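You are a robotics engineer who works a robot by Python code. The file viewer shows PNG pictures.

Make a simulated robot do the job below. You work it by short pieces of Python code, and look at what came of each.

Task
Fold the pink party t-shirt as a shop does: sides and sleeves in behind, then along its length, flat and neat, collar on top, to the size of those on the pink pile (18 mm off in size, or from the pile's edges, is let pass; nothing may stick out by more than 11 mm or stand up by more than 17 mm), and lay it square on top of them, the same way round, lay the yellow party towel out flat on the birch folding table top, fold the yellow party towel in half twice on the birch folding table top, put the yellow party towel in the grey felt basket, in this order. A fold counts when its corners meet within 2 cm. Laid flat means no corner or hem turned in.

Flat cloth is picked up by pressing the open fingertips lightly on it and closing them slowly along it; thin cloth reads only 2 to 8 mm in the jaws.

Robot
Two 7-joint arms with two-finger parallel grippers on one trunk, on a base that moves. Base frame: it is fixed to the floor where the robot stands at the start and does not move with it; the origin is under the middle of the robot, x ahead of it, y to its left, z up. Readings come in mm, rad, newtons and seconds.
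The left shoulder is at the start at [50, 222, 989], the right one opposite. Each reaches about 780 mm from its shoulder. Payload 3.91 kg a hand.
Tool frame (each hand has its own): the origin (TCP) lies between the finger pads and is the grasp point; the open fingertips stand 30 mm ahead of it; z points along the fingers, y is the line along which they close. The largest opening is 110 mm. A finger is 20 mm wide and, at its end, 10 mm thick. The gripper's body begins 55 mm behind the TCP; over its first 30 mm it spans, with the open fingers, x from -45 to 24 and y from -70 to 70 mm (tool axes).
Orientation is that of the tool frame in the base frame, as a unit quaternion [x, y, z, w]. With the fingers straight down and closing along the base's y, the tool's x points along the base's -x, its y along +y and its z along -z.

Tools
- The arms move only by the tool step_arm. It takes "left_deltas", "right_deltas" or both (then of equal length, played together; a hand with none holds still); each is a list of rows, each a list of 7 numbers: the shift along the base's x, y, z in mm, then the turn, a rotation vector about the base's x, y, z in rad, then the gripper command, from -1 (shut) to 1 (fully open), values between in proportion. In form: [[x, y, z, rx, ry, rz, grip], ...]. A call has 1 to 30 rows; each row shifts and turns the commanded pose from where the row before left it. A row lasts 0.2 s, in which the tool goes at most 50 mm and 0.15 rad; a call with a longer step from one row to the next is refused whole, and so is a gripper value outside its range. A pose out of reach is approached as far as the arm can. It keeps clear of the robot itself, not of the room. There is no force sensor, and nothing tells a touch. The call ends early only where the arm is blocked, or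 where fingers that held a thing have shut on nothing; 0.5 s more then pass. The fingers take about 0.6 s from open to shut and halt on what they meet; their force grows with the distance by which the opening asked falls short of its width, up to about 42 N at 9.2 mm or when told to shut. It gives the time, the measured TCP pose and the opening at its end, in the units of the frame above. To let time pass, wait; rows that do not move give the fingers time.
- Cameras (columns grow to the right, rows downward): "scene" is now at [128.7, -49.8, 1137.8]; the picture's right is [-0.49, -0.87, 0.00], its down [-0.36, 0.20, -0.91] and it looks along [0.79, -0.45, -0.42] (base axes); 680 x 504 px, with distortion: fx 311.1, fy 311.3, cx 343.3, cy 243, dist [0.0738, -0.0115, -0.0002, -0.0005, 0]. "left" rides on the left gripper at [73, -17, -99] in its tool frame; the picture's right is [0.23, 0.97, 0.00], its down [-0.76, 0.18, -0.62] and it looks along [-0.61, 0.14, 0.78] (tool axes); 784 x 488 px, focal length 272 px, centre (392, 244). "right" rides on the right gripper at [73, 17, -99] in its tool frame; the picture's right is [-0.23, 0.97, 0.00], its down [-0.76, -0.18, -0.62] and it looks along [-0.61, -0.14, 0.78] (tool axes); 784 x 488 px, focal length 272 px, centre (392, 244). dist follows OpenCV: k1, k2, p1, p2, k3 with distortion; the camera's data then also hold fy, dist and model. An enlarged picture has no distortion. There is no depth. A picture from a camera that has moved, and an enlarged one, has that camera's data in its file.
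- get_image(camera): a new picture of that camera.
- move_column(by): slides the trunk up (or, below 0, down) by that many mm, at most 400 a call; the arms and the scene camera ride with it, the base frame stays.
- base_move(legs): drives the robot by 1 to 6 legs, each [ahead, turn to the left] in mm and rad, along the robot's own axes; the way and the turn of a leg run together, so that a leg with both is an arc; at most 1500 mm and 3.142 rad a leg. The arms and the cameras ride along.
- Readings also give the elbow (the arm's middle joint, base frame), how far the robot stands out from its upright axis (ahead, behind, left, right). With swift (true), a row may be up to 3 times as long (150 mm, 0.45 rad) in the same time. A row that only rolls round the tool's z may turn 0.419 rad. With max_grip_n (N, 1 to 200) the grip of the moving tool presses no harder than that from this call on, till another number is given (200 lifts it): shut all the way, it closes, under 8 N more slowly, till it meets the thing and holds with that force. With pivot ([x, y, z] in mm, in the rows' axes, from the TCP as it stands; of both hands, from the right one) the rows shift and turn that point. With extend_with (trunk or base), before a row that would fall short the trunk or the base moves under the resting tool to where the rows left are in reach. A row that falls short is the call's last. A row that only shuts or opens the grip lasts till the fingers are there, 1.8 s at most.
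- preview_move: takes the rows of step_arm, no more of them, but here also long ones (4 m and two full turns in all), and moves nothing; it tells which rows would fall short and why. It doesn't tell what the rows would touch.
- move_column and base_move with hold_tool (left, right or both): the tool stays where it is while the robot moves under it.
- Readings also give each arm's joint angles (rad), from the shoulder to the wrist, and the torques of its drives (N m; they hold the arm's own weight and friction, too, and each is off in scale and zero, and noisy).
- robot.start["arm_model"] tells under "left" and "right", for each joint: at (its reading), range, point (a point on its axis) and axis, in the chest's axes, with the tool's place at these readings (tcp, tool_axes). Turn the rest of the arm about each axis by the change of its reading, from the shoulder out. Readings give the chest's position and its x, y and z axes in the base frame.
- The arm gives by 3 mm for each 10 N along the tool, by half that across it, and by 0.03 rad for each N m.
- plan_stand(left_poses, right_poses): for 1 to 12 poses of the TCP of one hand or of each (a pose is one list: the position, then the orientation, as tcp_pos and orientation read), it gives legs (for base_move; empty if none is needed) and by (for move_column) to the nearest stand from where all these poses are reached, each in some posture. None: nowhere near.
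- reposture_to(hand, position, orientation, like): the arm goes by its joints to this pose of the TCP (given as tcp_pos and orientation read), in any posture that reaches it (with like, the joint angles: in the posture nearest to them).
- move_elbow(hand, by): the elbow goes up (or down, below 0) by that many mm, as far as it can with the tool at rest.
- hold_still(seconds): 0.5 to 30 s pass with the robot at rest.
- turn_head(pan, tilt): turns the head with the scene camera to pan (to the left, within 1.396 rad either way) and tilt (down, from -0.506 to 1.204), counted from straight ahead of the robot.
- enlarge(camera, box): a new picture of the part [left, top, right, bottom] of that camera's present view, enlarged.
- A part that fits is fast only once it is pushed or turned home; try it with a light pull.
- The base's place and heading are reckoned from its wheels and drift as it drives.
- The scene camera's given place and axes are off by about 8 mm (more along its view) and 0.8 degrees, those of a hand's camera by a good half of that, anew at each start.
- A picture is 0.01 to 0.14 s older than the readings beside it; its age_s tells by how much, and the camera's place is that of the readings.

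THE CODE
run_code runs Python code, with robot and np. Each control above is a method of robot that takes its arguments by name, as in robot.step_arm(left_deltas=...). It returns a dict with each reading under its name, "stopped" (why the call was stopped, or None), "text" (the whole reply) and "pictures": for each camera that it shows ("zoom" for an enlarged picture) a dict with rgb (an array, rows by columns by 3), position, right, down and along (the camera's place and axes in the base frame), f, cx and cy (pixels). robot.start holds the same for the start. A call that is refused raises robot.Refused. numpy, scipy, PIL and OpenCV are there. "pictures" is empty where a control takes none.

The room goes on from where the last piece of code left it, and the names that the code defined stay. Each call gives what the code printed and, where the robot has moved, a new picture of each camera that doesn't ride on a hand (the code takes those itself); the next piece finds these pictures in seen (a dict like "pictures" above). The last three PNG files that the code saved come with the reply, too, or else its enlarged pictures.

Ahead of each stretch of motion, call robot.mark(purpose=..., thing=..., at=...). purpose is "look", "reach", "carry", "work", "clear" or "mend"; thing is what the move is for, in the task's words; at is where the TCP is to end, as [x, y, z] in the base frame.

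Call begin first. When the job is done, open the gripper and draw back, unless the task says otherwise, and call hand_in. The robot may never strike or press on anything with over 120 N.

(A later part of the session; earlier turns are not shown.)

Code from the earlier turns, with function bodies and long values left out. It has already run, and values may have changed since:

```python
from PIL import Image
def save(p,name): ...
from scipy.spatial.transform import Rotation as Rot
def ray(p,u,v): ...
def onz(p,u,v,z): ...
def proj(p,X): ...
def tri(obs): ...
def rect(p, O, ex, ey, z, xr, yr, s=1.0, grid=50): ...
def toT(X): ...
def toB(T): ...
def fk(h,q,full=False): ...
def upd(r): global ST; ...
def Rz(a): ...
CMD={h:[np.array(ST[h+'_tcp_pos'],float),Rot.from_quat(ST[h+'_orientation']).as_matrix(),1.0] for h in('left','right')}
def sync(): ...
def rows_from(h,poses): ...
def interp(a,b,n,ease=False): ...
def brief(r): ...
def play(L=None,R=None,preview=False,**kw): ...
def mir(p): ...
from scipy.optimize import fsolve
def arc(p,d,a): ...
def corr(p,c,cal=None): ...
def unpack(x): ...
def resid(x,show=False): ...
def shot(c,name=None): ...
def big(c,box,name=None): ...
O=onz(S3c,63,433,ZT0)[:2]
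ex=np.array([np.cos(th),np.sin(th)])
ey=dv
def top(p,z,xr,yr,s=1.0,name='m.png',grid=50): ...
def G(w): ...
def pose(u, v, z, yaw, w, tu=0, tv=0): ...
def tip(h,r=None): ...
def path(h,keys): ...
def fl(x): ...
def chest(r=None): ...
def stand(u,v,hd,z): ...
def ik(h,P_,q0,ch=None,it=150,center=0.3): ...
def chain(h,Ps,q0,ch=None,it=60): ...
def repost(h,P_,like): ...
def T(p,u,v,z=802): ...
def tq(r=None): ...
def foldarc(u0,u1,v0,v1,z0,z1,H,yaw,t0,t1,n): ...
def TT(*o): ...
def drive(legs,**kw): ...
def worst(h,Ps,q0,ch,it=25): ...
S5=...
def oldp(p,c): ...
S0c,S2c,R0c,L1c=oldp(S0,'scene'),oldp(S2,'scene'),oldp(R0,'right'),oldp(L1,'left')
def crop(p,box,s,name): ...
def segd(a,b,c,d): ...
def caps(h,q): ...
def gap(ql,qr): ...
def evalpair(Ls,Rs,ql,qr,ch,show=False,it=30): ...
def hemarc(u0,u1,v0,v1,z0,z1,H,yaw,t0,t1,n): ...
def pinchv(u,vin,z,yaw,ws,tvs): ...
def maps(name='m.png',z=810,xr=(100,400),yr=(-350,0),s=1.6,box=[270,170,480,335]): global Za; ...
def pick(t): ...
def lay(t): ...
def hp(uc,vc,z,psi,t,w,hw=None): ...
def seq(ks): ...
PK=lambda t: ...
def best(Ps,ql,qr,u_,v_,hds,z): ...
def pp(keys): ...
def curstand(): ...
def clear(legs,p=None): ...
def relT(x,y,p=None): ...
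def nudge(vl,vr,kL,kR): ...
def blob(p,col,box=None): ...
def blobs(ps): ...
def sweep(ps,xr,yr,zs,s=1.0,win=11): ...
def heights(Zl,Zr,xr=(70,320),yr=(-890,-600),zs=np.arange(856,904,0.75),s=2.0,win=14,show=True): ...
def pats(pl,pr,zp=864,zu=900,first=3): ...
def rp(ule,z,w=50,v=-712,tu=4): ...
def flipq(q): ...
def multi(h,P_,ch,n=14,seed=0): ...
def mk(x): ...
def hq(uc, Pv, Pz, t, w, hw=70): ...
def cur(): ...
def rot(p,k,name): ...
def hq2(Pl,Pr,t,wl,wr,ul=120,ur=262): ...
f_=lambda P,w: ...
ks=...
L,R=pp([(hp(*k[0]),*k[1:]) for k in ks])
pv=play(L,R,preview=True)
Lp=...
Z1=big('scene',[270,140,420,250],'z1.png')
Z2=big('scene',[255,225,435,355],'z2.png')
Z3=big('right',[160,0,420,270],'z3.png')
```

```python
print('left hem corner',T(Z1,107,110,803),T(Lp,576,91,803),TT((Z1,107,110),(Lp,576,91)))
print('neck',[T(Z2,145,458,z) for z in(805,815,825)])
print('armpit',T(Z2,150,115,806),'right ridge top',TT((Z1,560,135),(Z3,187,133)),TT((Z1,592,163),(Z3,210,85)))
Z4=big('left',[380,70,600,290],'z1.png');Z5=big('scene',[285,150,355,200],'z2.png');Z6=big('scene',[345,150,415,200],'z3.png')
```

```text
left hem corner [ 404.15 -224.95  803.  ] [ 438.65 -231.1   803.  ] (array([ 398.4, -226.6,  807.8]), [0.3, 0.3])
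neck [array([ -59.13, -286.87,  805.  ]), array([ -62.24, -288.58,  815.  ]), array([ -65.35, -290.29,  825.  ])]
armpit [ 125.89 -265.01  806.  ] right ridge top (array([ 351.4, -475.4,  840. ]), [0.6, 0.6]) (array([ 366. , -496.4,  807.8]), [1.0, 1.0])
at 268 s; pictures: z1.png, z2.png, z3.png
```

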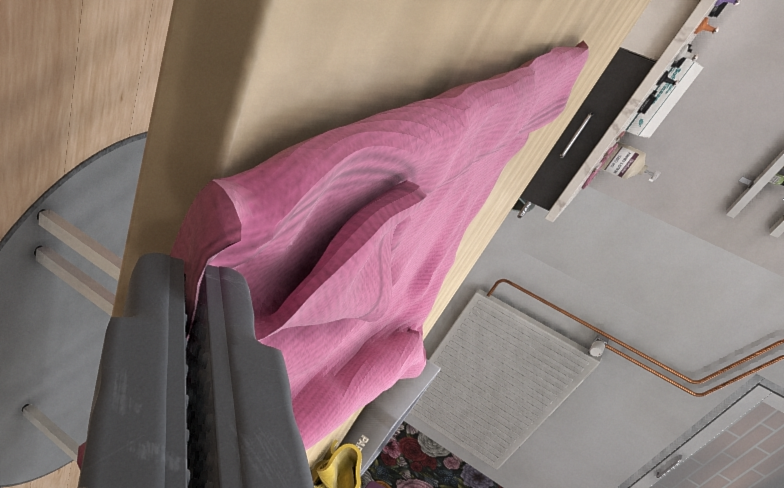

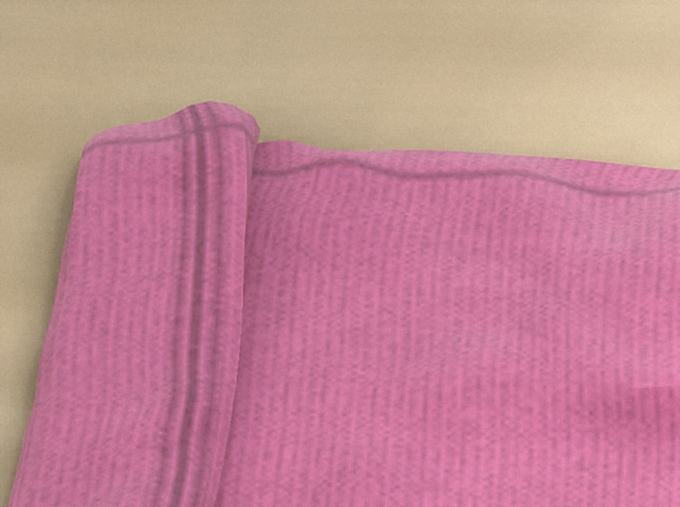

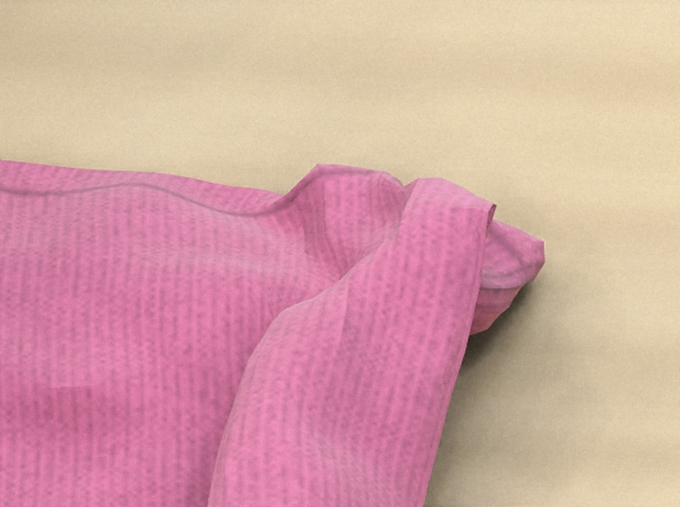

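```python
a=rect(S5,O,ex,ey,803,(90,380),(-560,0),2.0,50);a=np.rot90(a,1)
b=rect(Z1,O,ex,ey,803,(-90,470),(-520,-200),2.0,50);b2=rect(Z2,O,ex,ey,803,(-90,470),(-520,-200),2.0,50)
b[640:]=b2[640:]
c=np.rot90(rect(S2c,O,ex,ey,803,(60,400),(-560,0),2.0,50),1)
Image.fromarray(np.hstack([c,a,b])).save('m.png')
```

```text
at 268 s; pictures: m.png
```

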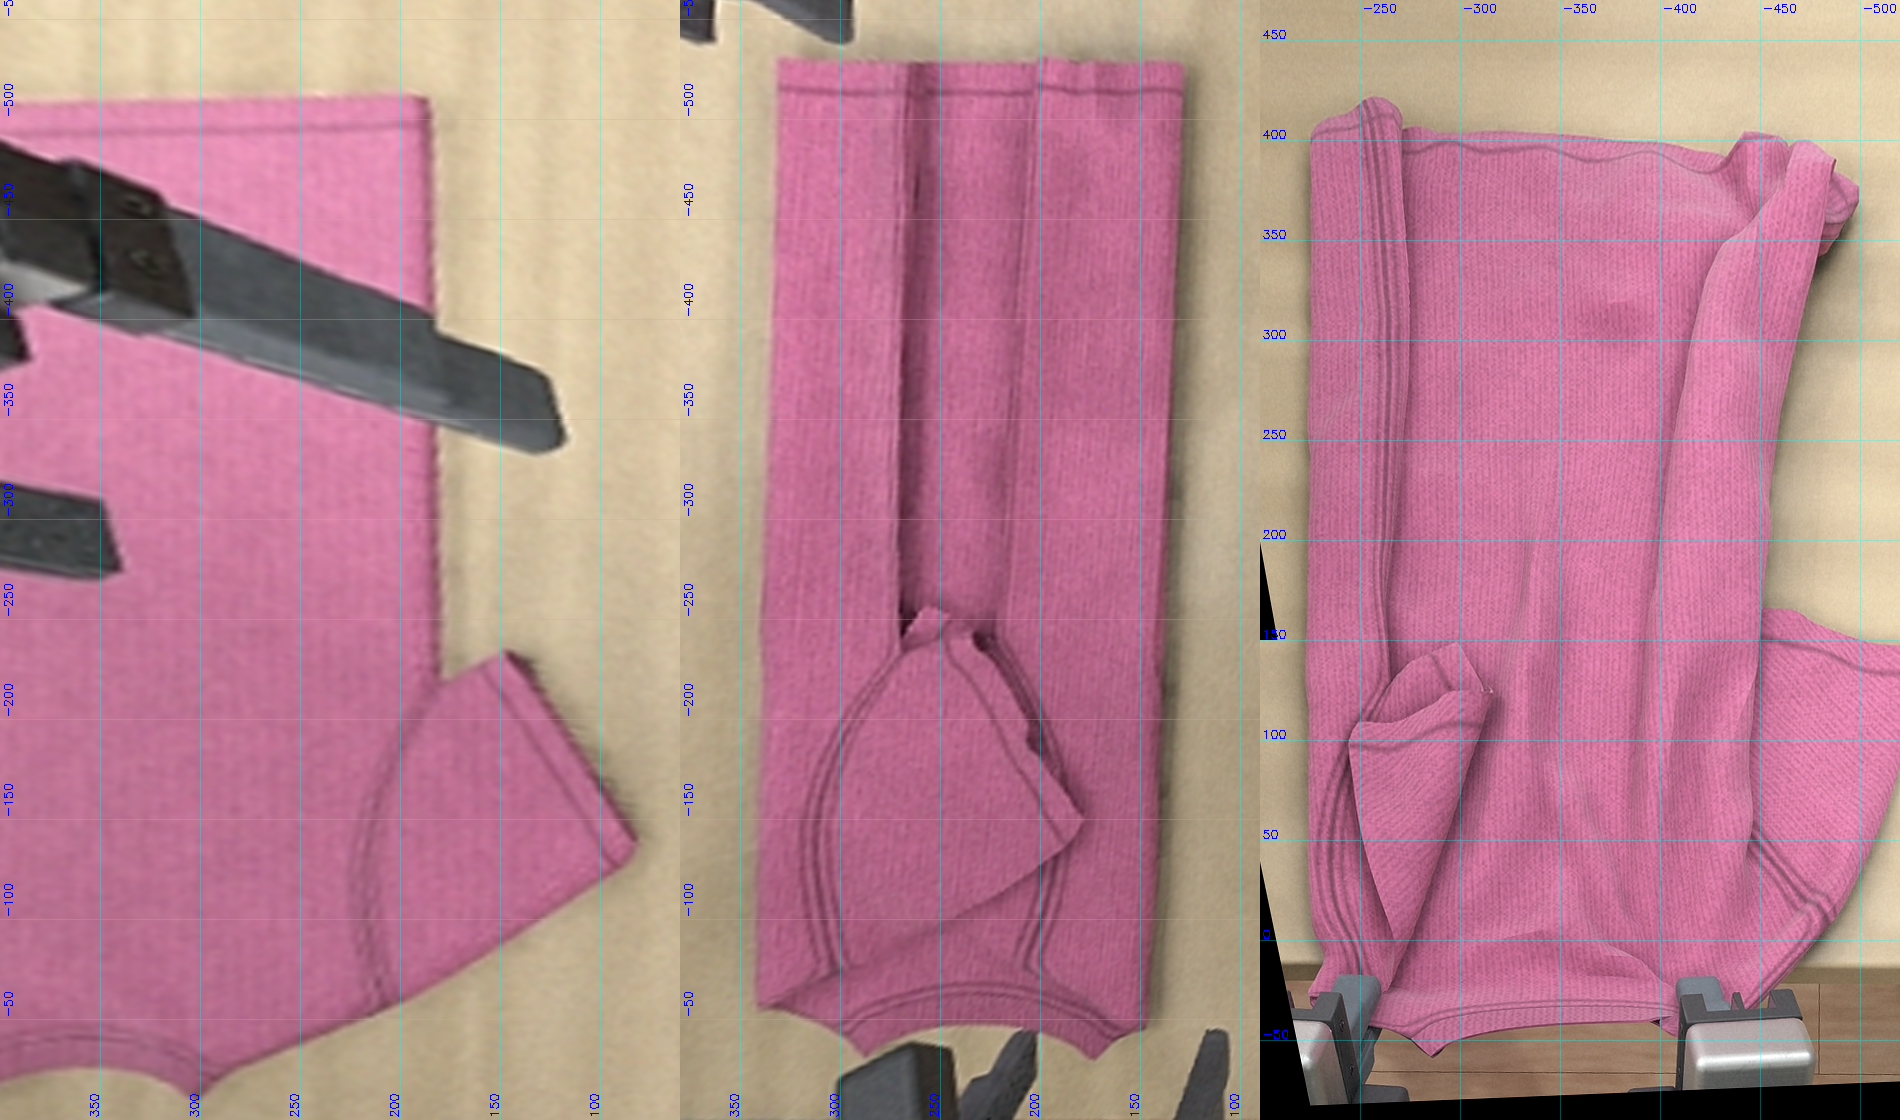

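```python
qL,qR=cur()
def fold_keys():
    Ls=[pose(366,-490,803,0,40,tu=15),pose(405,-525,820,0,0,tu=18,tv=10),pose(405,-500,865,0,0,tu=18,tv=0),pose(405,-442,885,0,0,tu=18,tv=-12),pose(405,-385,855,0,0,tu=15,tv=-25),pose(405,-372,812,0,0,tu=12,tv=-35)]
    Rs=[pose(131,-512,802,223,40),pose(45,-597,825,180,0,tv=10),pose(45,-552,915,180,0,tv=0),pose(45,-442,958,180,0,tv=-5),pose(45,-335,915,180,0,tv=-12),pose(45,-297,815,180,0,tv=-25)]
    return Ls,Rs
Ls,Rs=fold_keys()
for st in[(-150,-400,0),(-160,-430,-8),(-180,-400,-15),(-200,-380,-20),(-170,-460,-10),(-200,-400,-10)]:
  for z_ in(1100,1200):
    print(st,z_,evalpair(Ls,Rs,np.array([1.5,.2,-1.7,1,1.5,-1.4,1.2]),np.array([1.5,.3,-1.8,2,1.4,-1.4,-1.8]),stand(*st,z_),it=60))
```

```text
(-150, -400, 0) 1100 err 109 margin 0.00 L2@1 gap 24
(-150, -400, 0) 1200 err 1118 margin 0.00 L2@1 gap 32
(-160, -430, -8) 1100 err 129 margin 0.00 R4@1 gap 32
(-160, -430, -8) 1200 err 124 margin 0.00 R2@4 gap 32
(-180, -400, -15) 1100 err 126 margin 0.00 R2@5 gap 32
(-180, -400, -15) 1200 err 118 margin 0.00 R2@5 gap 32
(-200, -380, -20) 1100 err 128 margin 0.00 R2@5 gap 32
(-200, -380, -20) 1200 err 121 margin 0.00 R2@5 gap 32
(-170, -460, -10) 1100 err 191 margin 0.00 R4@1 gap 32
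(-170, -460, -10) 1200 err 197 margin 0.00 R2@4 gap 32
(-200, -400, -10) 1100 err 1034 margin 0.00 L2@1 gap 32
(-200, -400, -10) 1200 err 89 margin 0.00 R2@5 gap 32
at 268 s; pictures: none, as the robot has not moved
```

```python
robot.mark(purpose='clear',thing='pink party t-shirt',at=fl(toB([-70,-330,950])))
a1,b1=hp(-39,-335,801,-90,52,44,82);a2,b2=hp(-72,-335,806,-90,45,50,100);a3,b3=hp(-85,-335,870,-90,22,60,105)
L=path('left',[(a1,3),(a2,2),(a3,3),(pose(-75,-335,915,270,90),7,1)])
R=path('right',[(b1,3),(b2,2),(b3,3),(pose(-70,-530,915,160,44),7)])
pv=play(L,R,preview=True)
if 'every row' in pv['text']:
    play(L,R);tq()
    Rp=shot('right','r.png');S=shot('scene');top(S,803,(-100,550),(-700,-100),1.3,'m.png')
```

```text
left hand would fall short: row 2, 3, 4, 5, 6, 8, 9, 10 (row 2: the arm would meet the robot's body; short by 4.0 mm and 0.0 rad; another posture of the arm reaches the last pose; with extend_with the robot looks for a place from which the rows are in reach)
right hand would fall short: row 3, 4, 5, 6 (row 3: the arm would meet the robot's body; short by 6.0 mm and 0.0 rad; another posture of the arm reaches the last pose; with extend_with the robot looks for a place from which the rows are in reach)
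at 268 s; pictures: scene
```

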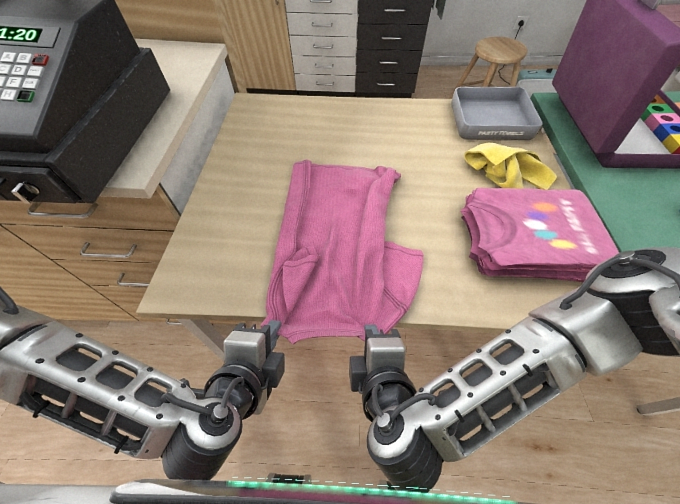

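```python
a1,b1=hp(-39,-335,798,-90,47,44,82);a2,b2=hp(-70,-335,790,-90,34,50,98);a3,b3=hp(-80,-335,860,-90,16,60,108)
L=path('left',[(a1,3),(a2,2),(a3,3),(pose(-60,-325,915,270,90),7,1)])
R=path('right',[(b1,3),(b2,2),(b3,3),(pose(-65,-530,915,160,44),7)])
pv=play(L,R,preview=True)
if 'every row' in pv['text']:
    play(L,R);tq()
    Rp=shot('right','r.png');S=shot('scene');top(S,803,(-100,550),(-700,-100),1.3,'m.png')
```

```text
every row is in reach
Traceback (most recent call last):
  File "code134", line 7, in <module>
    play(L,R);tq()
    ~~~~^^^^^
  File "code6", line 36, in play
    r=upd(robot.step_arm(**a,**kw))
          ~~~~~~~~~~~~~~^^^^^^^^^^
Refused: row 9 steps farther than a row can; nothing moved
at 268 s; pictures: scene
```

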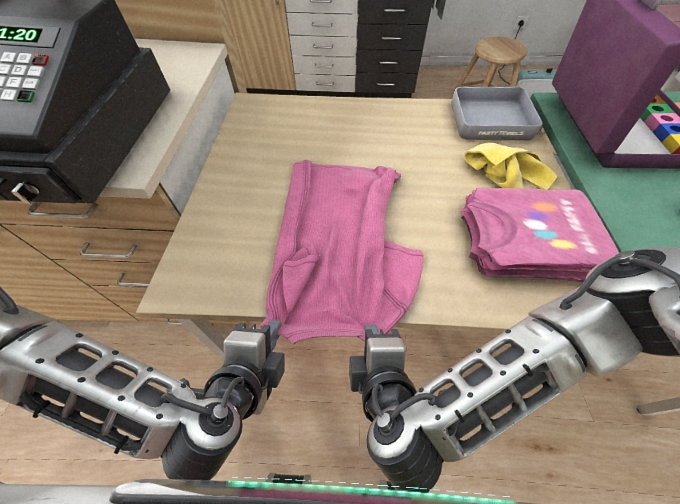

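```python
def need(a,b,dl=46,dr=0.14):
    return int(max(1,np.ceil(np.linalg.norm(np.array(b[0])-a[0])/dl),np.ceil(Rot.from_matrix(b[1]@a[1].T).magnitude()/dr)))
def two(keys):
    # keys: (left pose or None, right pose or None, least rows[, ease])
    a,b=CMD['left'],CMD['right'];L=[];R=[]
    for k in keys:
        a2=k[0] if k[0] is not None else a;b2=k[1] if k[1] is not None else b;e=len(k)>3
        f=1.26 if e else 1
        n=max(k[2],need(a,a2,46/f,.14/f),need(b,b2,46/f,.14/f))
        L+=interp(a,a2,n,e);R+=interp(b,b2,n,e);a,b=a2,b2
    return L,R
def run(keys,**kw):
    L,R=two(keys);useL=any(k[0] is not None for k in keys);useR=any(k[1] is not None for k in keys)
    print('rows',len(L))
    for i in range(0,len(L),30):
        l=L[i:i+30] if useL else None;r_=R[i:i+30] if useR else None
        pv=play(l,r_,preview=True)
        if 'every row' not in pv['text']: return False
        r=play(l,r_,**kw)
        if r['stopped']: return False
    tq();return True
ok=run([(a1,b1,3),(a2,b2,2),(a3,b3,3),(pose(-60,-325,915,270,90),pose(-65,-530,915,160,44),7)])
if ok: Rp=shot('right','r.png');S=shot('scene');top(S,803,(-100,550),(-700,-100),1.3,'m.png')
```

```text
rows 17
every row is in reach
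 err left [ 1.53 -0.22  1.  ] [-0.01  0.   -0.  ]
 err right [ 1.02 -0.28 -0.1 ] [-0.    0.01 -0.  ]
t 271.9 stopped None
  left [392.4, -276.6, 946.0] w 90.0 q [1.382, 0.489, -1.784, 2.204, 1.257, -1.426, 0.194] elb [501.0, -12.0, 1182.0]
  right [333.4, -473.2, 944.9] w 43.0 q [1.651, 0.742, -2.096, 2.347, 1.278, -1.201, -1.154] elb [263.0, -730.0, 1246.0]
  chest [103.7, -258.4, 1236.9] base [102.5, -259.6, -0.275]
  tips [ -58.53 -324.99  916.  ] [ -64.07 -530.11  914.9 ] 
  tq [10.53, 1.25, 5.43, 1.71, 0.21, -0.04, -0.05] [9.13, -0.91, 4.1, 0.98, 0.13, -0.19, 0.16]
at 272 s; pictures: scene, r.png, m.png
```

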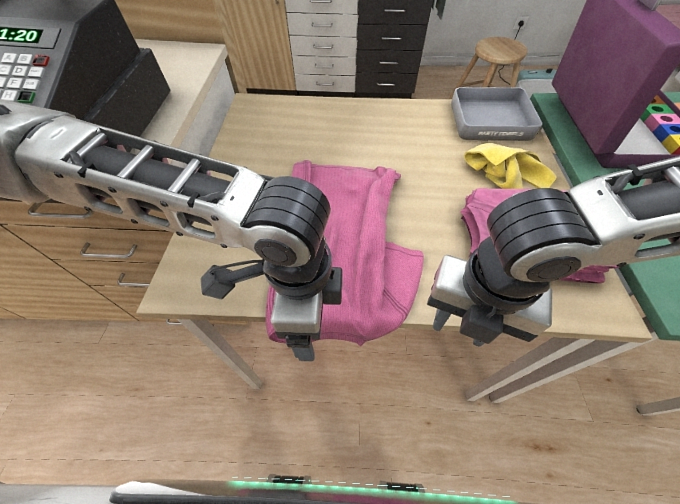

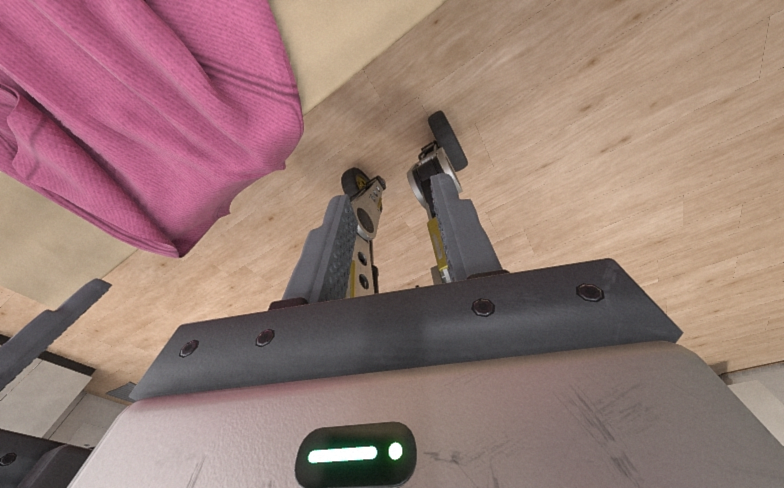

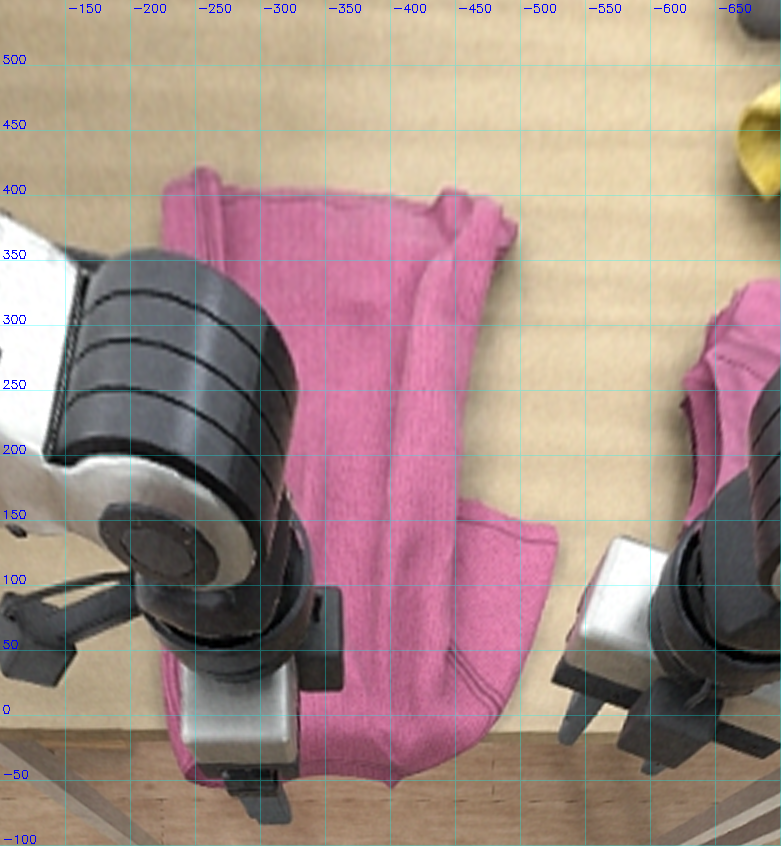

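```python
tgt=(-148,-358,0.0)
def mk(x): return [[x[0],x[1]],[x[0],tgt[2]-curstand()[2]-x[1]]]
x=fsolve(lambda x:np.array(clear(mk(x))[0][:2])-tgt[:2],[100,0.2]);legs=[[float(a),float(b)] for a,b in mk(x)];print(legs,clear(legs))
robot.mark(purpose='mend',thing='pink party t-shirt',at=fl(toB([131,-512,945])))
r=drive(legs);print(tip('left'),tip('right'))
S=shot('scene');Rp=shot('right','r.png');Lp=shot('left','l.png')
Image.fromarray(np.hstack([rect(p,O,ex,ey,803,(-100,480),(-680,-180),1.2,50) for p in(S,Lp,Rp)])).save('m.png')
```

```text
[[98.55654775861936, 0.2836684969905353], [98.55654775861936, -0.27355509527823796]] ((np.float64(-147.99999999995944), np.float64(-357.9999999999553), np.float64(-3.469446951953614e-18)), np.float64(56.99999999995944))
t 274.4 stopped None
  left [589.7, -294.6, 945.7] w 90.0 q [1.382, 0.489, -1.784, 2.204, 1.255, -1.426, 0.195] elb [693.0, -28.0, 1182.0]
  right [535.3, -492.7, 944.6] w 43.0 q [1.651, 0.744, -2.098, 2.347, 1.272, -1.203, -1.152] elb [470.0, -750.0, 1245.0]
  chest [301.1, -282.5, 1236.9] base [300.2, -279.4, -0.257]
  stand [-146.72 -351.65    0.  ] 0.4518687966004643
[ 136.6  -290.71  915.7 ] [ 135.96 -496.08  914.6 ]
at 274 s; pictures: scene, r.png, l.png, m.png
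```

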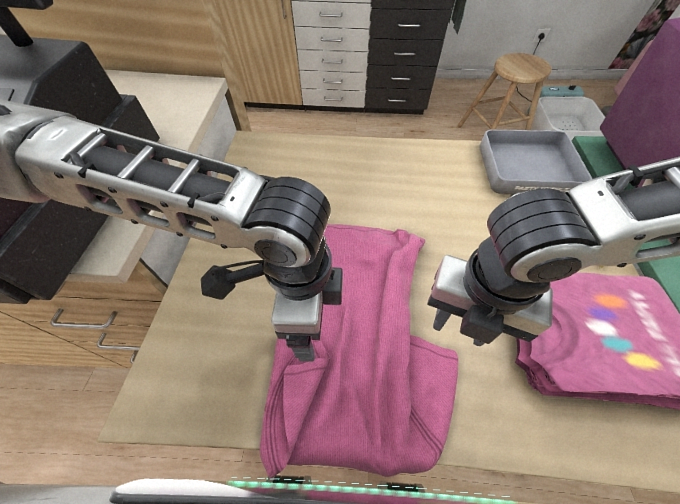

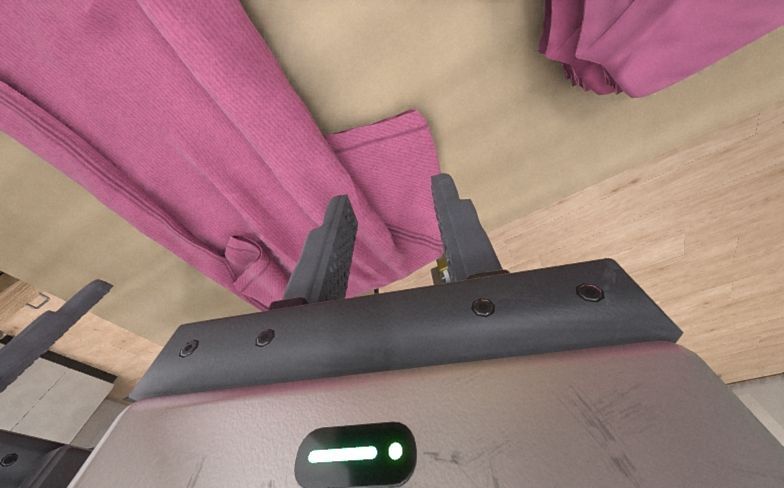

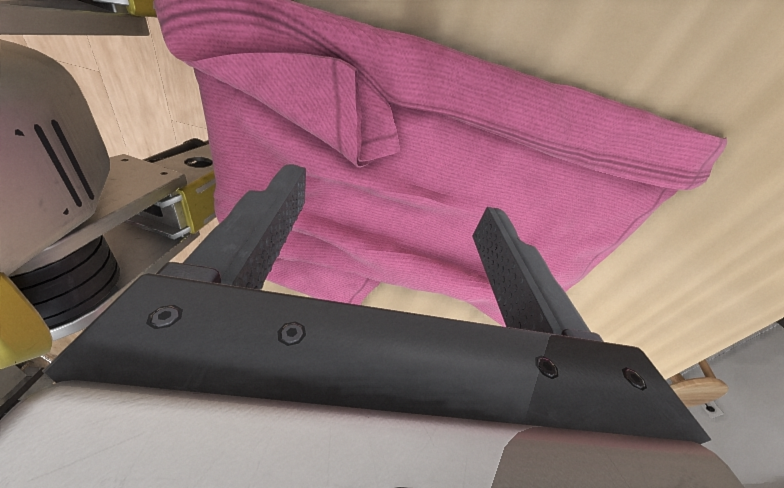

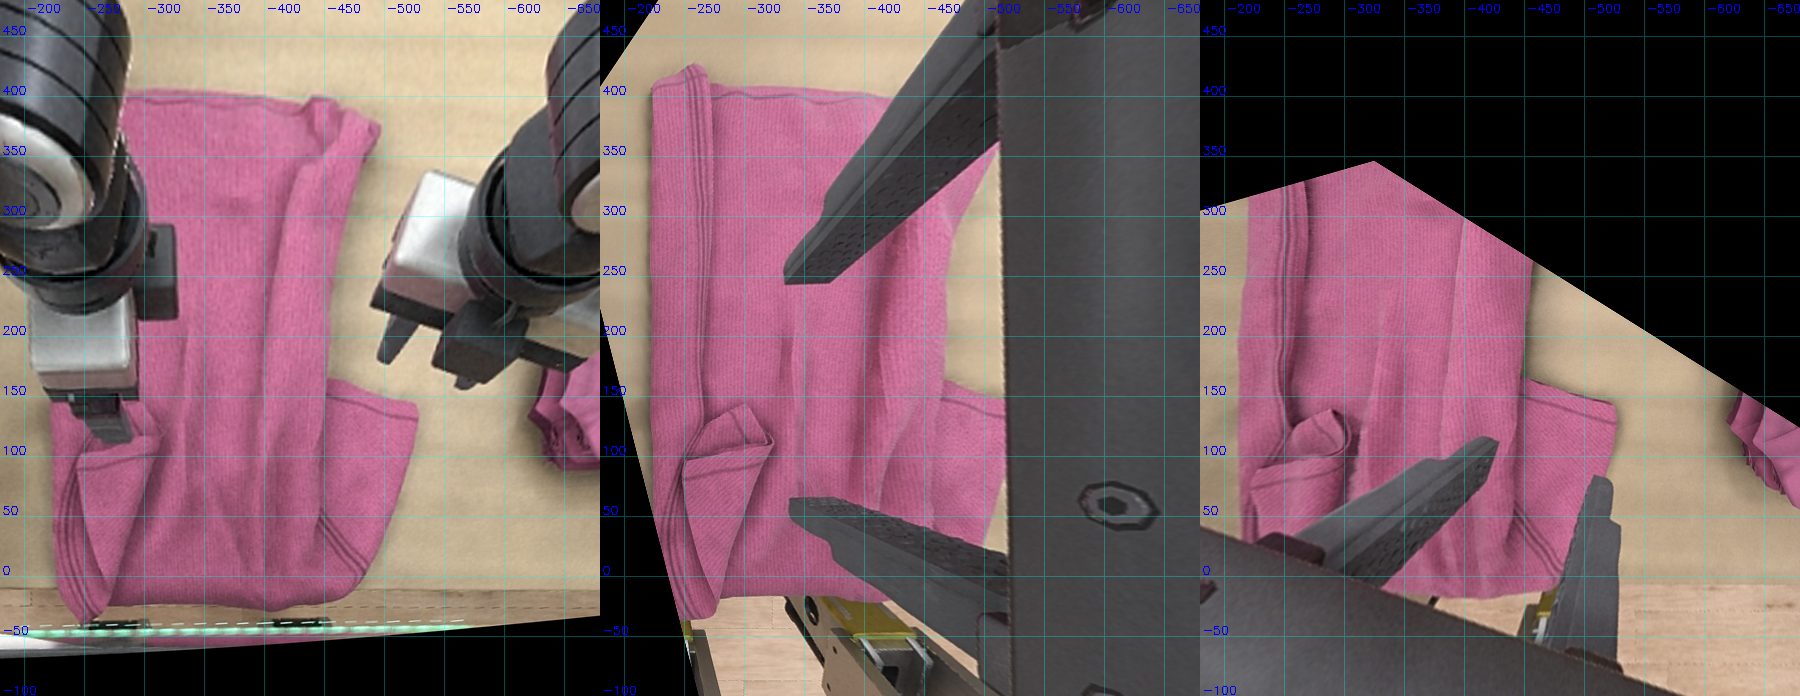

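```python
robot.mark(purpose='reach',thing='pink party t-shirt',at=fl(pose(125,-507,800.3,220,0)[0]))
ok=run([(pose(200,-298,835,270,60),pose(125,-507,830,220,40),6),(pose(200,-298,800.5,270,60),pose(125,-507,800.3,220,40),4,1),(None,pose(125,-507,800.5,220,0),7),(None,None,2)])
Zr=big('right',[280,80,520,260],'z1.png')
```

```text
rows 21
every row is in reach
 err left [ 0.23 -0.31  1.8 ] [-0.  0. -0.]
 err right [0.23 0.57 2.  ] [ 0.   -0.01  0.  ]
t 280.3 stopped None
  left [649.1, -318.7, 832.3] w 60.0 q [1.203, 0.391, -1.88, 1.763, 1.124, -1.22, -0.075] elb [682.0, -52.0, 1129.0]
  right [522.0, -499.9, 832.5] w 2.5 q [1.349, 0.703, -2.204, 2.155, 0.927, -1.063, -2.149] elb [470.0, -742.0, 1172.0]
  chest [300.7, -281.9, 1236.2] base [300.6, -279.5, -0.257]
  tips [ 200.31 -298.32  802.3 ] [ 125.2  -506.25  802.5 ] 
  tq [9.83, 0.39, 4.59, 1.28, 0.08, 0.21, 0.01] [7.09, 0.9, 2.33, 1.82, 0.17, -0.11, 0.12]
at 280 s; pictures: scene, z1.png
```

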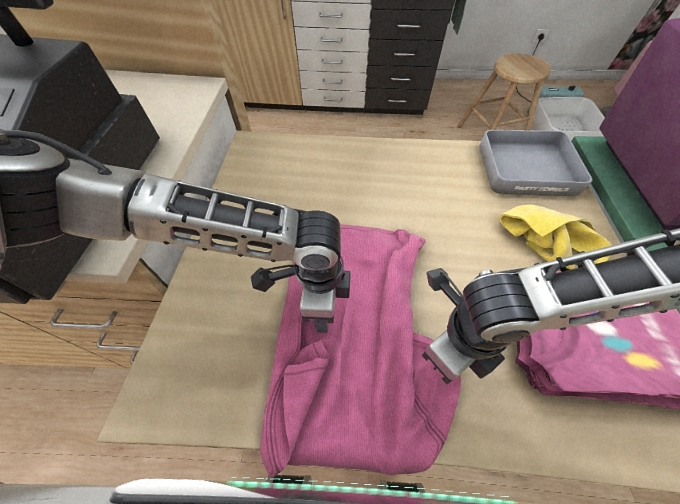

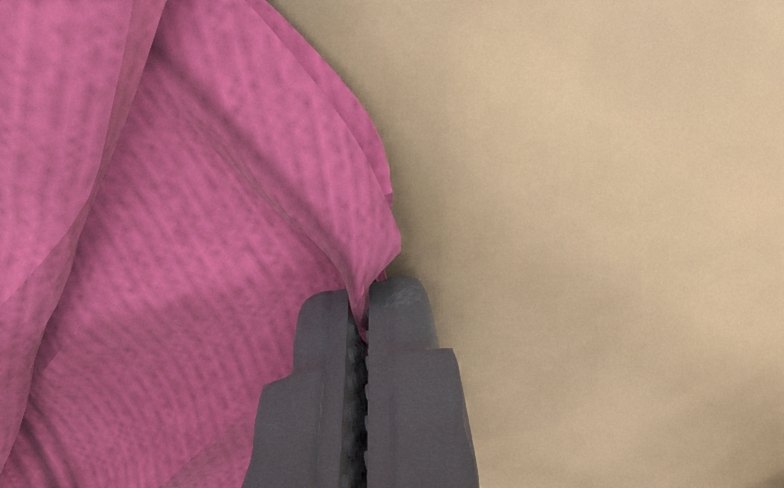

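```python
robot.mark(purpose='work',thing='pink party t-shirt',at=fl(pose(44,-578,820,180,0)[0]))
ok=run([(None,pose(95,-545,830,205,0),3),(None,pose(44,-578,822,180,0,tv=8),5,1)])
S=shot('scene');Rp=shot('right','r.png');top(S,803,(-60,480),(-680,-180),1.4,'m.png')
```

```text
rows 8
every row is in reach
 err right [-0.52  0.32 -0.21] [-0.   -0.01  0.  ]
t 282.4 stopped None
  left [649.2, -318.8, 832.3] w 60.0 q [1.201, 0.389, -1.88, 1.759, 1.122, -1.218, -0.077] elb [682.1, -53.0, 1130.0]
  right [423.4, -551.5, 851.5] w 2.2 q [1.155, 1.271, -2.175, 2.429, 0.661, -0.958, -1.702] elb [311.0, -803.0, 1185.0]
  chest [300.9, -282.0, 1237.6] base [300.6, -279.5, -0.257]
  tips [ 200.43 -298.39  802.3 ] [  43.59 -577.87  821.79] 
  tq [10.14, 0.31, 4.59, 1.51, 0.08, 0.12, -0.01] [4.17, 2.93, 1.92, 3.35, 0.06, -0.08, 0.18]
at 282 s; pictures: scene, r.png, m.png
```

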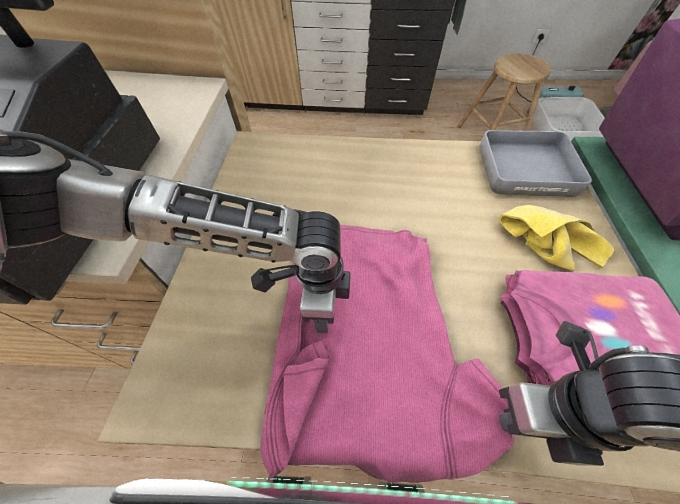

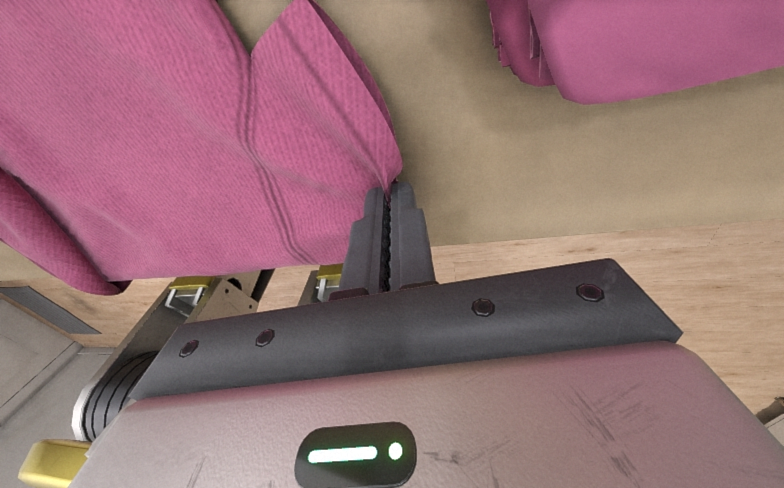

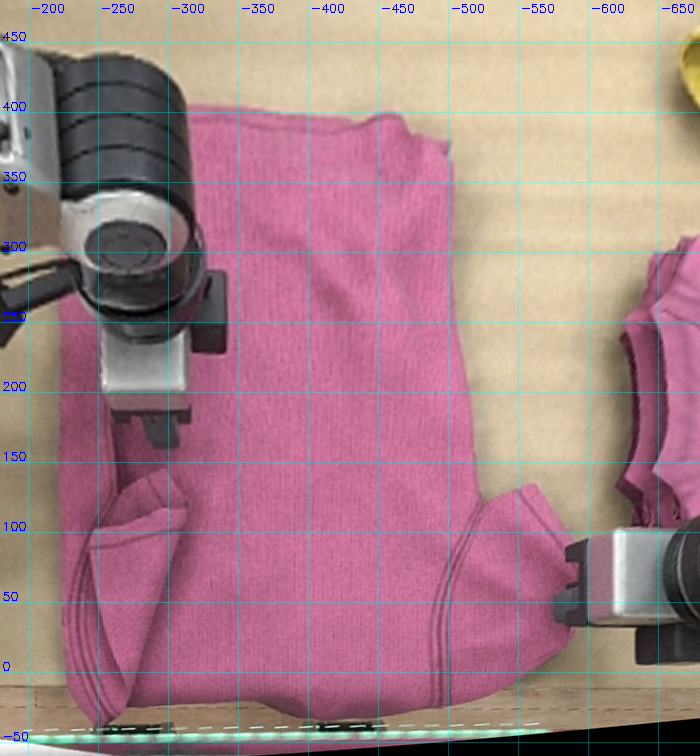

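```python
Zs=big('scene',[250,325,370,485],'z1.png');Zr=big('right',[0,120,200,320],'z2.png')
print('tip',TT((Lp,354,64),(S,285,369)),'cuff fold',TT((Lp,360,165),(S,329,359)),'under corner',TT((Lp,399,150),(S,321,343)),'top edge start',TT((Lp,193,62),(S,288,453)))
print('flap seam at hem',T(Lp,712,172,812),T(Lp,725,138,806))
```

```text
tip (array([  95.5, -246.6,  810.5]), [1.0, 1.0]) cuff fold (array([ 112.9, -316.1,  817.1]), [0.6, 0.6]) under corner (array([ 142.2, -299.5,  804.7]), [1.3, 1.3]) top edge start (array([ -12.1, -271.9,  815. ]), [1.6, 1.6])
flap seam at hem [ 413.3  -248.05  812.  ] [ 402.95 -222.61  806.  ]
at 282 s; pictures: z1.png, z2.png
```

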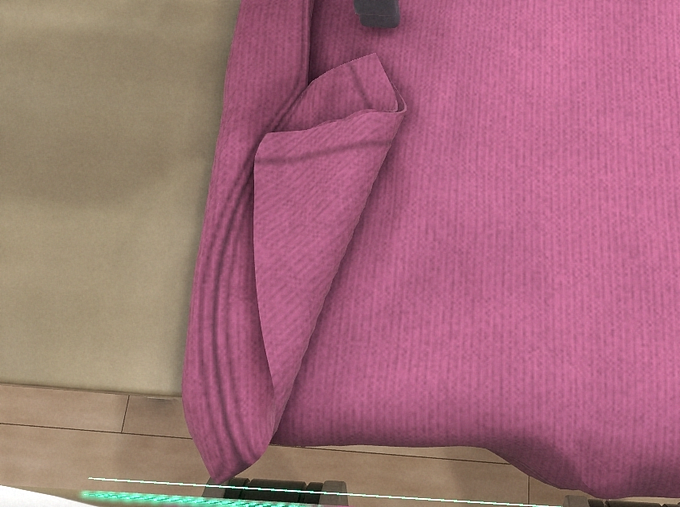

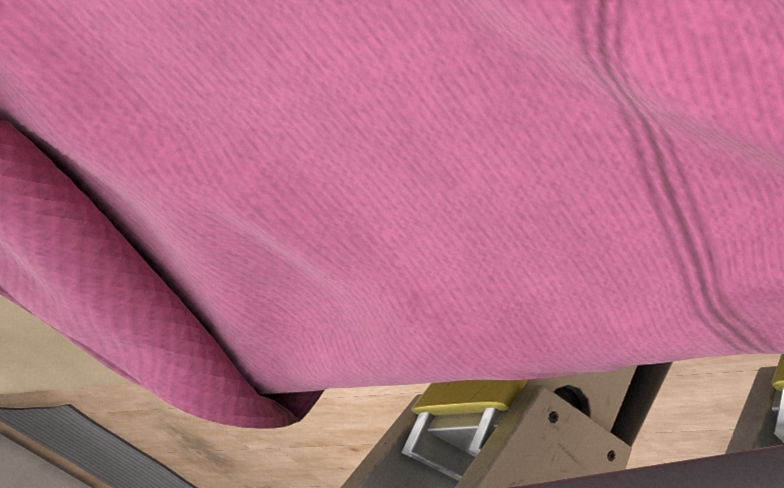

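```python
robot.mark(purpose='reach',thing='pink party t-shirt',at=fl(pose(84,-266,805,165,0)[0]))
ok=run([(pose(190,-296,835,258,55),None,2),(pose(84,-266,838,165,36),pose(44,-578,822,180,0,tv=22),6),(pose(84,-266,805,165,36),None,4,1),(pose(84,-266,805,165,0),None,7),(None,None,2)])
Zl=big('left',[280,80,520,260],'z1.png')
```

```text
rows 27
every row is in reach
 err left [-1.1  -1.16  0.9 ] [-0.01  0.   -0.01]
 err right [-1.77 -0.27 -0.72] [-0.   -0.01  0.  ]
t 295.0 stopped None
  left [544.2, -258.3, 835.9] w 6.8 q [1.379, 0.372, -2.269, 2.169, 0.92, -1.082, -1.389] elb [694.9, -57.0, 1170.0]
  right [420.3, -558.9, 849.1] w 2.2 q [1.176, 1.449, -2.215, 2.344, 0.892, -0.597, -2.066] elb [263.0, -805.0, 1206.0]
  chest [300.9, -282.2, 1237.1] base [300.6, -279.5, -0.257]
  tips [  83.31 -267.65  805.9 ] [  42.53 -578.76  821.27] 
  tq [8.27, 0.96, 2.97, 1.67, 0.19, -0.13, -0.02] [2.66, 3.42, 2.01, 3.75, 0.19, 0.3, 0.13]
at 295 s; pictures: scene, z1.png
```

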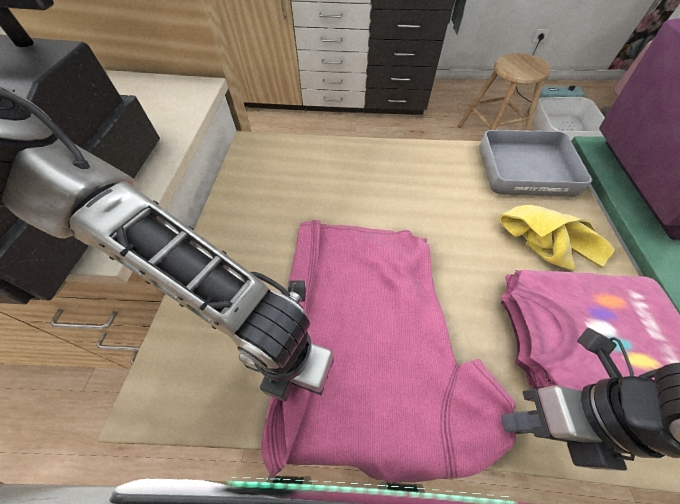

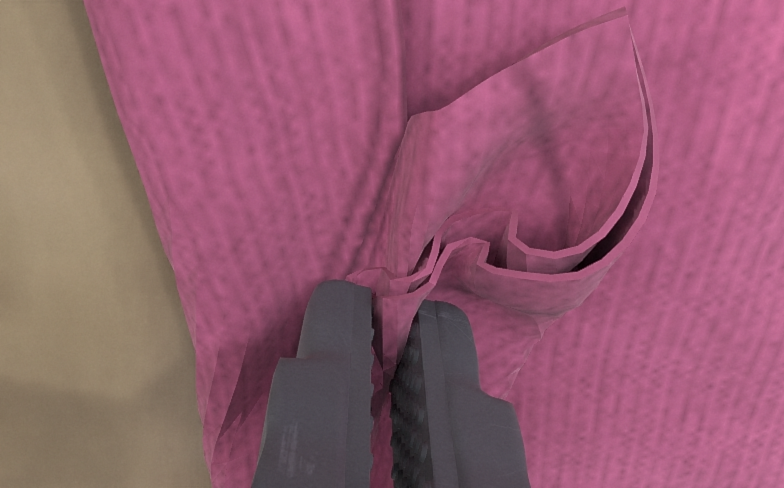

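```python
robot.mark(purpose='work',thing='pink party t-shirt',at=fl(pose(65,-385,815,170,0)[0]))
ok=run([(pose(82,-285,852,168,0,tv=5),None,4)])
Zl=big('left',[230,40,570,290],'z1.png');Zs=big('scene',[230,290,400,485],'z2.png');Zr=big('right',[0,60,300,320],'z3.png')
```

```text
rows 4
every row is in reach
 err left [-1.21 -0.42 -1.29] [-0.   -0.   -0.01]
t 296.8 stopped None
  left [536.5, -277.9, 880.6] w 6.5 q [1.452, 0.262, -2.155, 2.208, 1.122, -1.244, -1.3] elb [700.0, -93.0, 1192.0]
  right [420.3, -558.8, 849.2] w 2.2 q [1.176, 1.449, -2.215, 2.344, 0.892, -0.597, -2.068] elb [263.0, -805.0, 1206.0]
  chest [301.1, -282.2, 1237.1] base [300.6, -279.5, -0.257]
  tips [  81.   -285.76  850.71] [  42.52 -578.67  821.37] 
  tq [9.22, 0.27, 4.52, 1.94, 0.1, -0.14, 0.03] [2.9, 2.64, 2.34, 3.07, 0.25, 0.23, 0.13]
at 297 s; pictures: scene, z1.png, z2.png, z3.png
```

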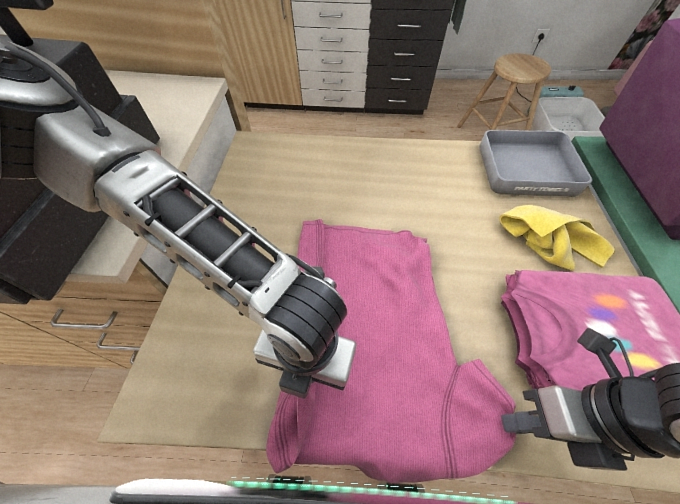

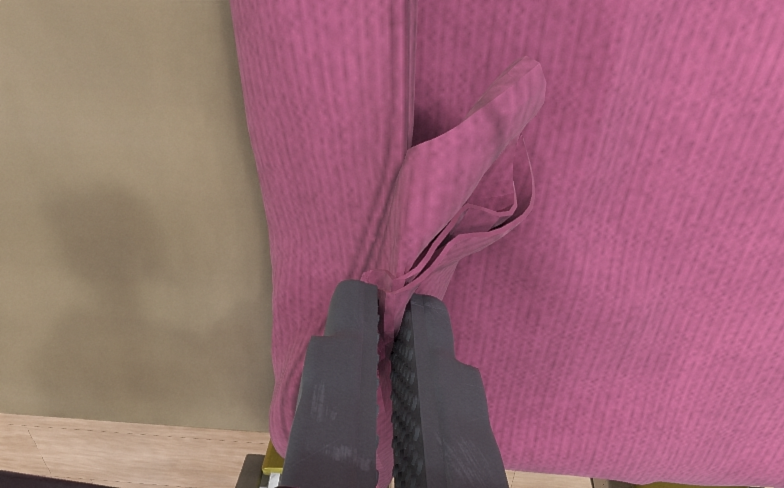

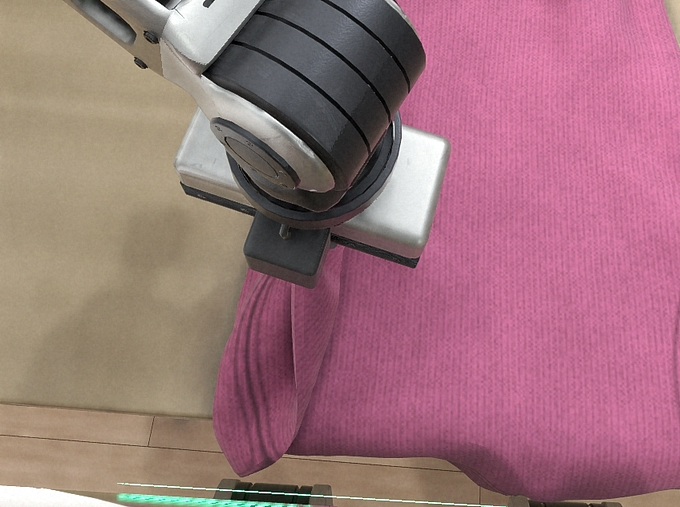

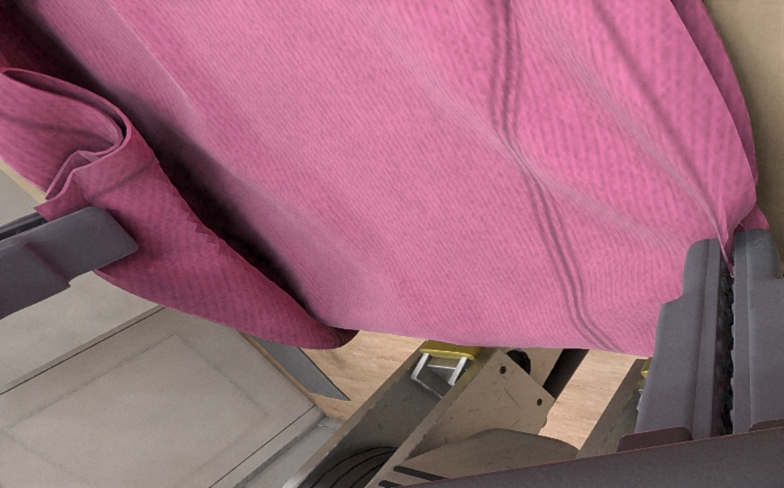

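```python
def lf(u,vf,z,w,yaw=170,tv=0):  # left pose from the +v finger's inner tip
    return pose(u,vf-w/2*np.cos(np.radians(tv)),z-w/2*np.sin(np.radians(tv)),yaw,w,tv=tv)
ok=run([(pose(80,-294,838,170,0,tv=0),None,2),(lf(80,-291,838,80,tv=-4),None,4),(lf(76,-335,832,80,tv=-4),None,3),(lf(70,-385,820,60,tv=-4),None,4),(lf(70,-405,850,50,tv=0),None,2),(pose(150,-330,900,175,40),None,4)])
S=shot('scene');Lp=shot('left','l.png');Zs=big('scene',[230,290,480,485],'z2.png');top(S,805,(-60,480),(-680,-180),1.4,'m.png')
```

```text
rows 19
every row is in reach
 err left [-1.84 -0.61 -0.5 ] [0. 0. 0.]
t 301.4 stopped None
  left [590.4, -336.8, 929.5] w 39.5 q [1.517, 0.29, -1.937, 2.056, 1.339, -1.26, -1.429] elb [702.0, -87.0, 1212.0]
  right [420.4, -559.0, 849.2] w 2.2 q [1.182, 1.457, -2.211, 2.353, 0.901, -0.604, -2.075] elb [260.0, -805.0, 1204.0]
  chest [301.1, -282.4, 1234.4] base [300.6, -279.5, -0.257]
  tips [ 148.39 -331.07  899.5 ] [  42.65 -578.83  821.37] 
  tq [10.25, 1.18, 5.93, 0.8, 0.12, 0.05, -0.08] [2.88, 2.49, 2.25, 2.64, 0.24, 0.31, 0.15]
at 301 s; pictures: scene, l.png, z2.png, m.png
```

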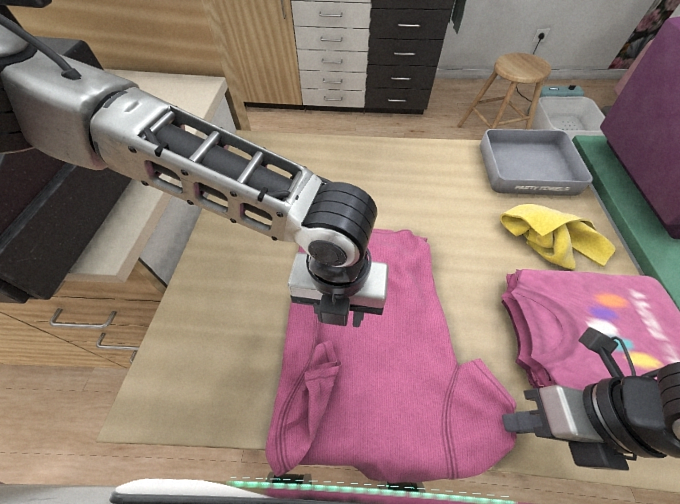

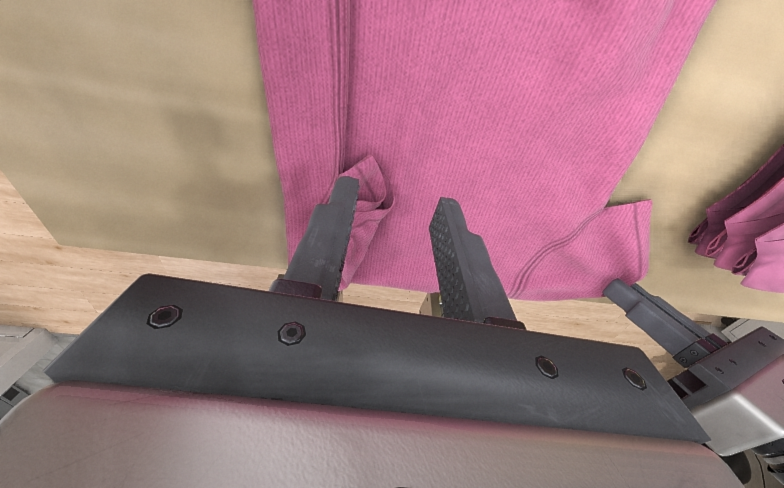

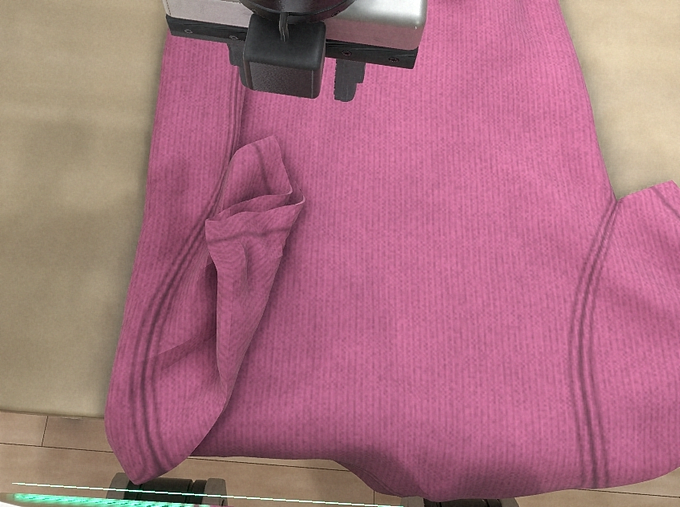

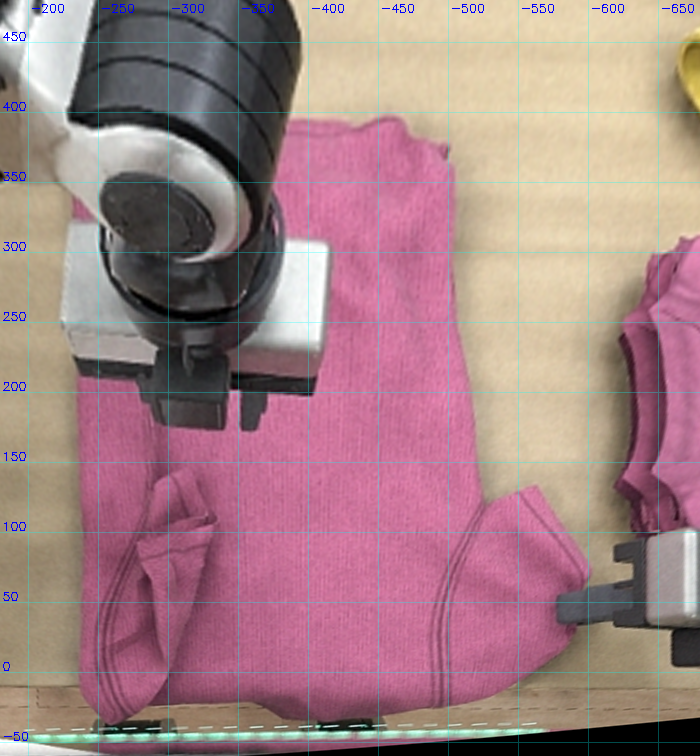

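```python
Zr=big('right',[0,110,240,300],'z3.png');Zl=big('left',[300,140,440,300],'z1.png')
```

```text
at 301 s; pictures: z3.png, z1.png
```

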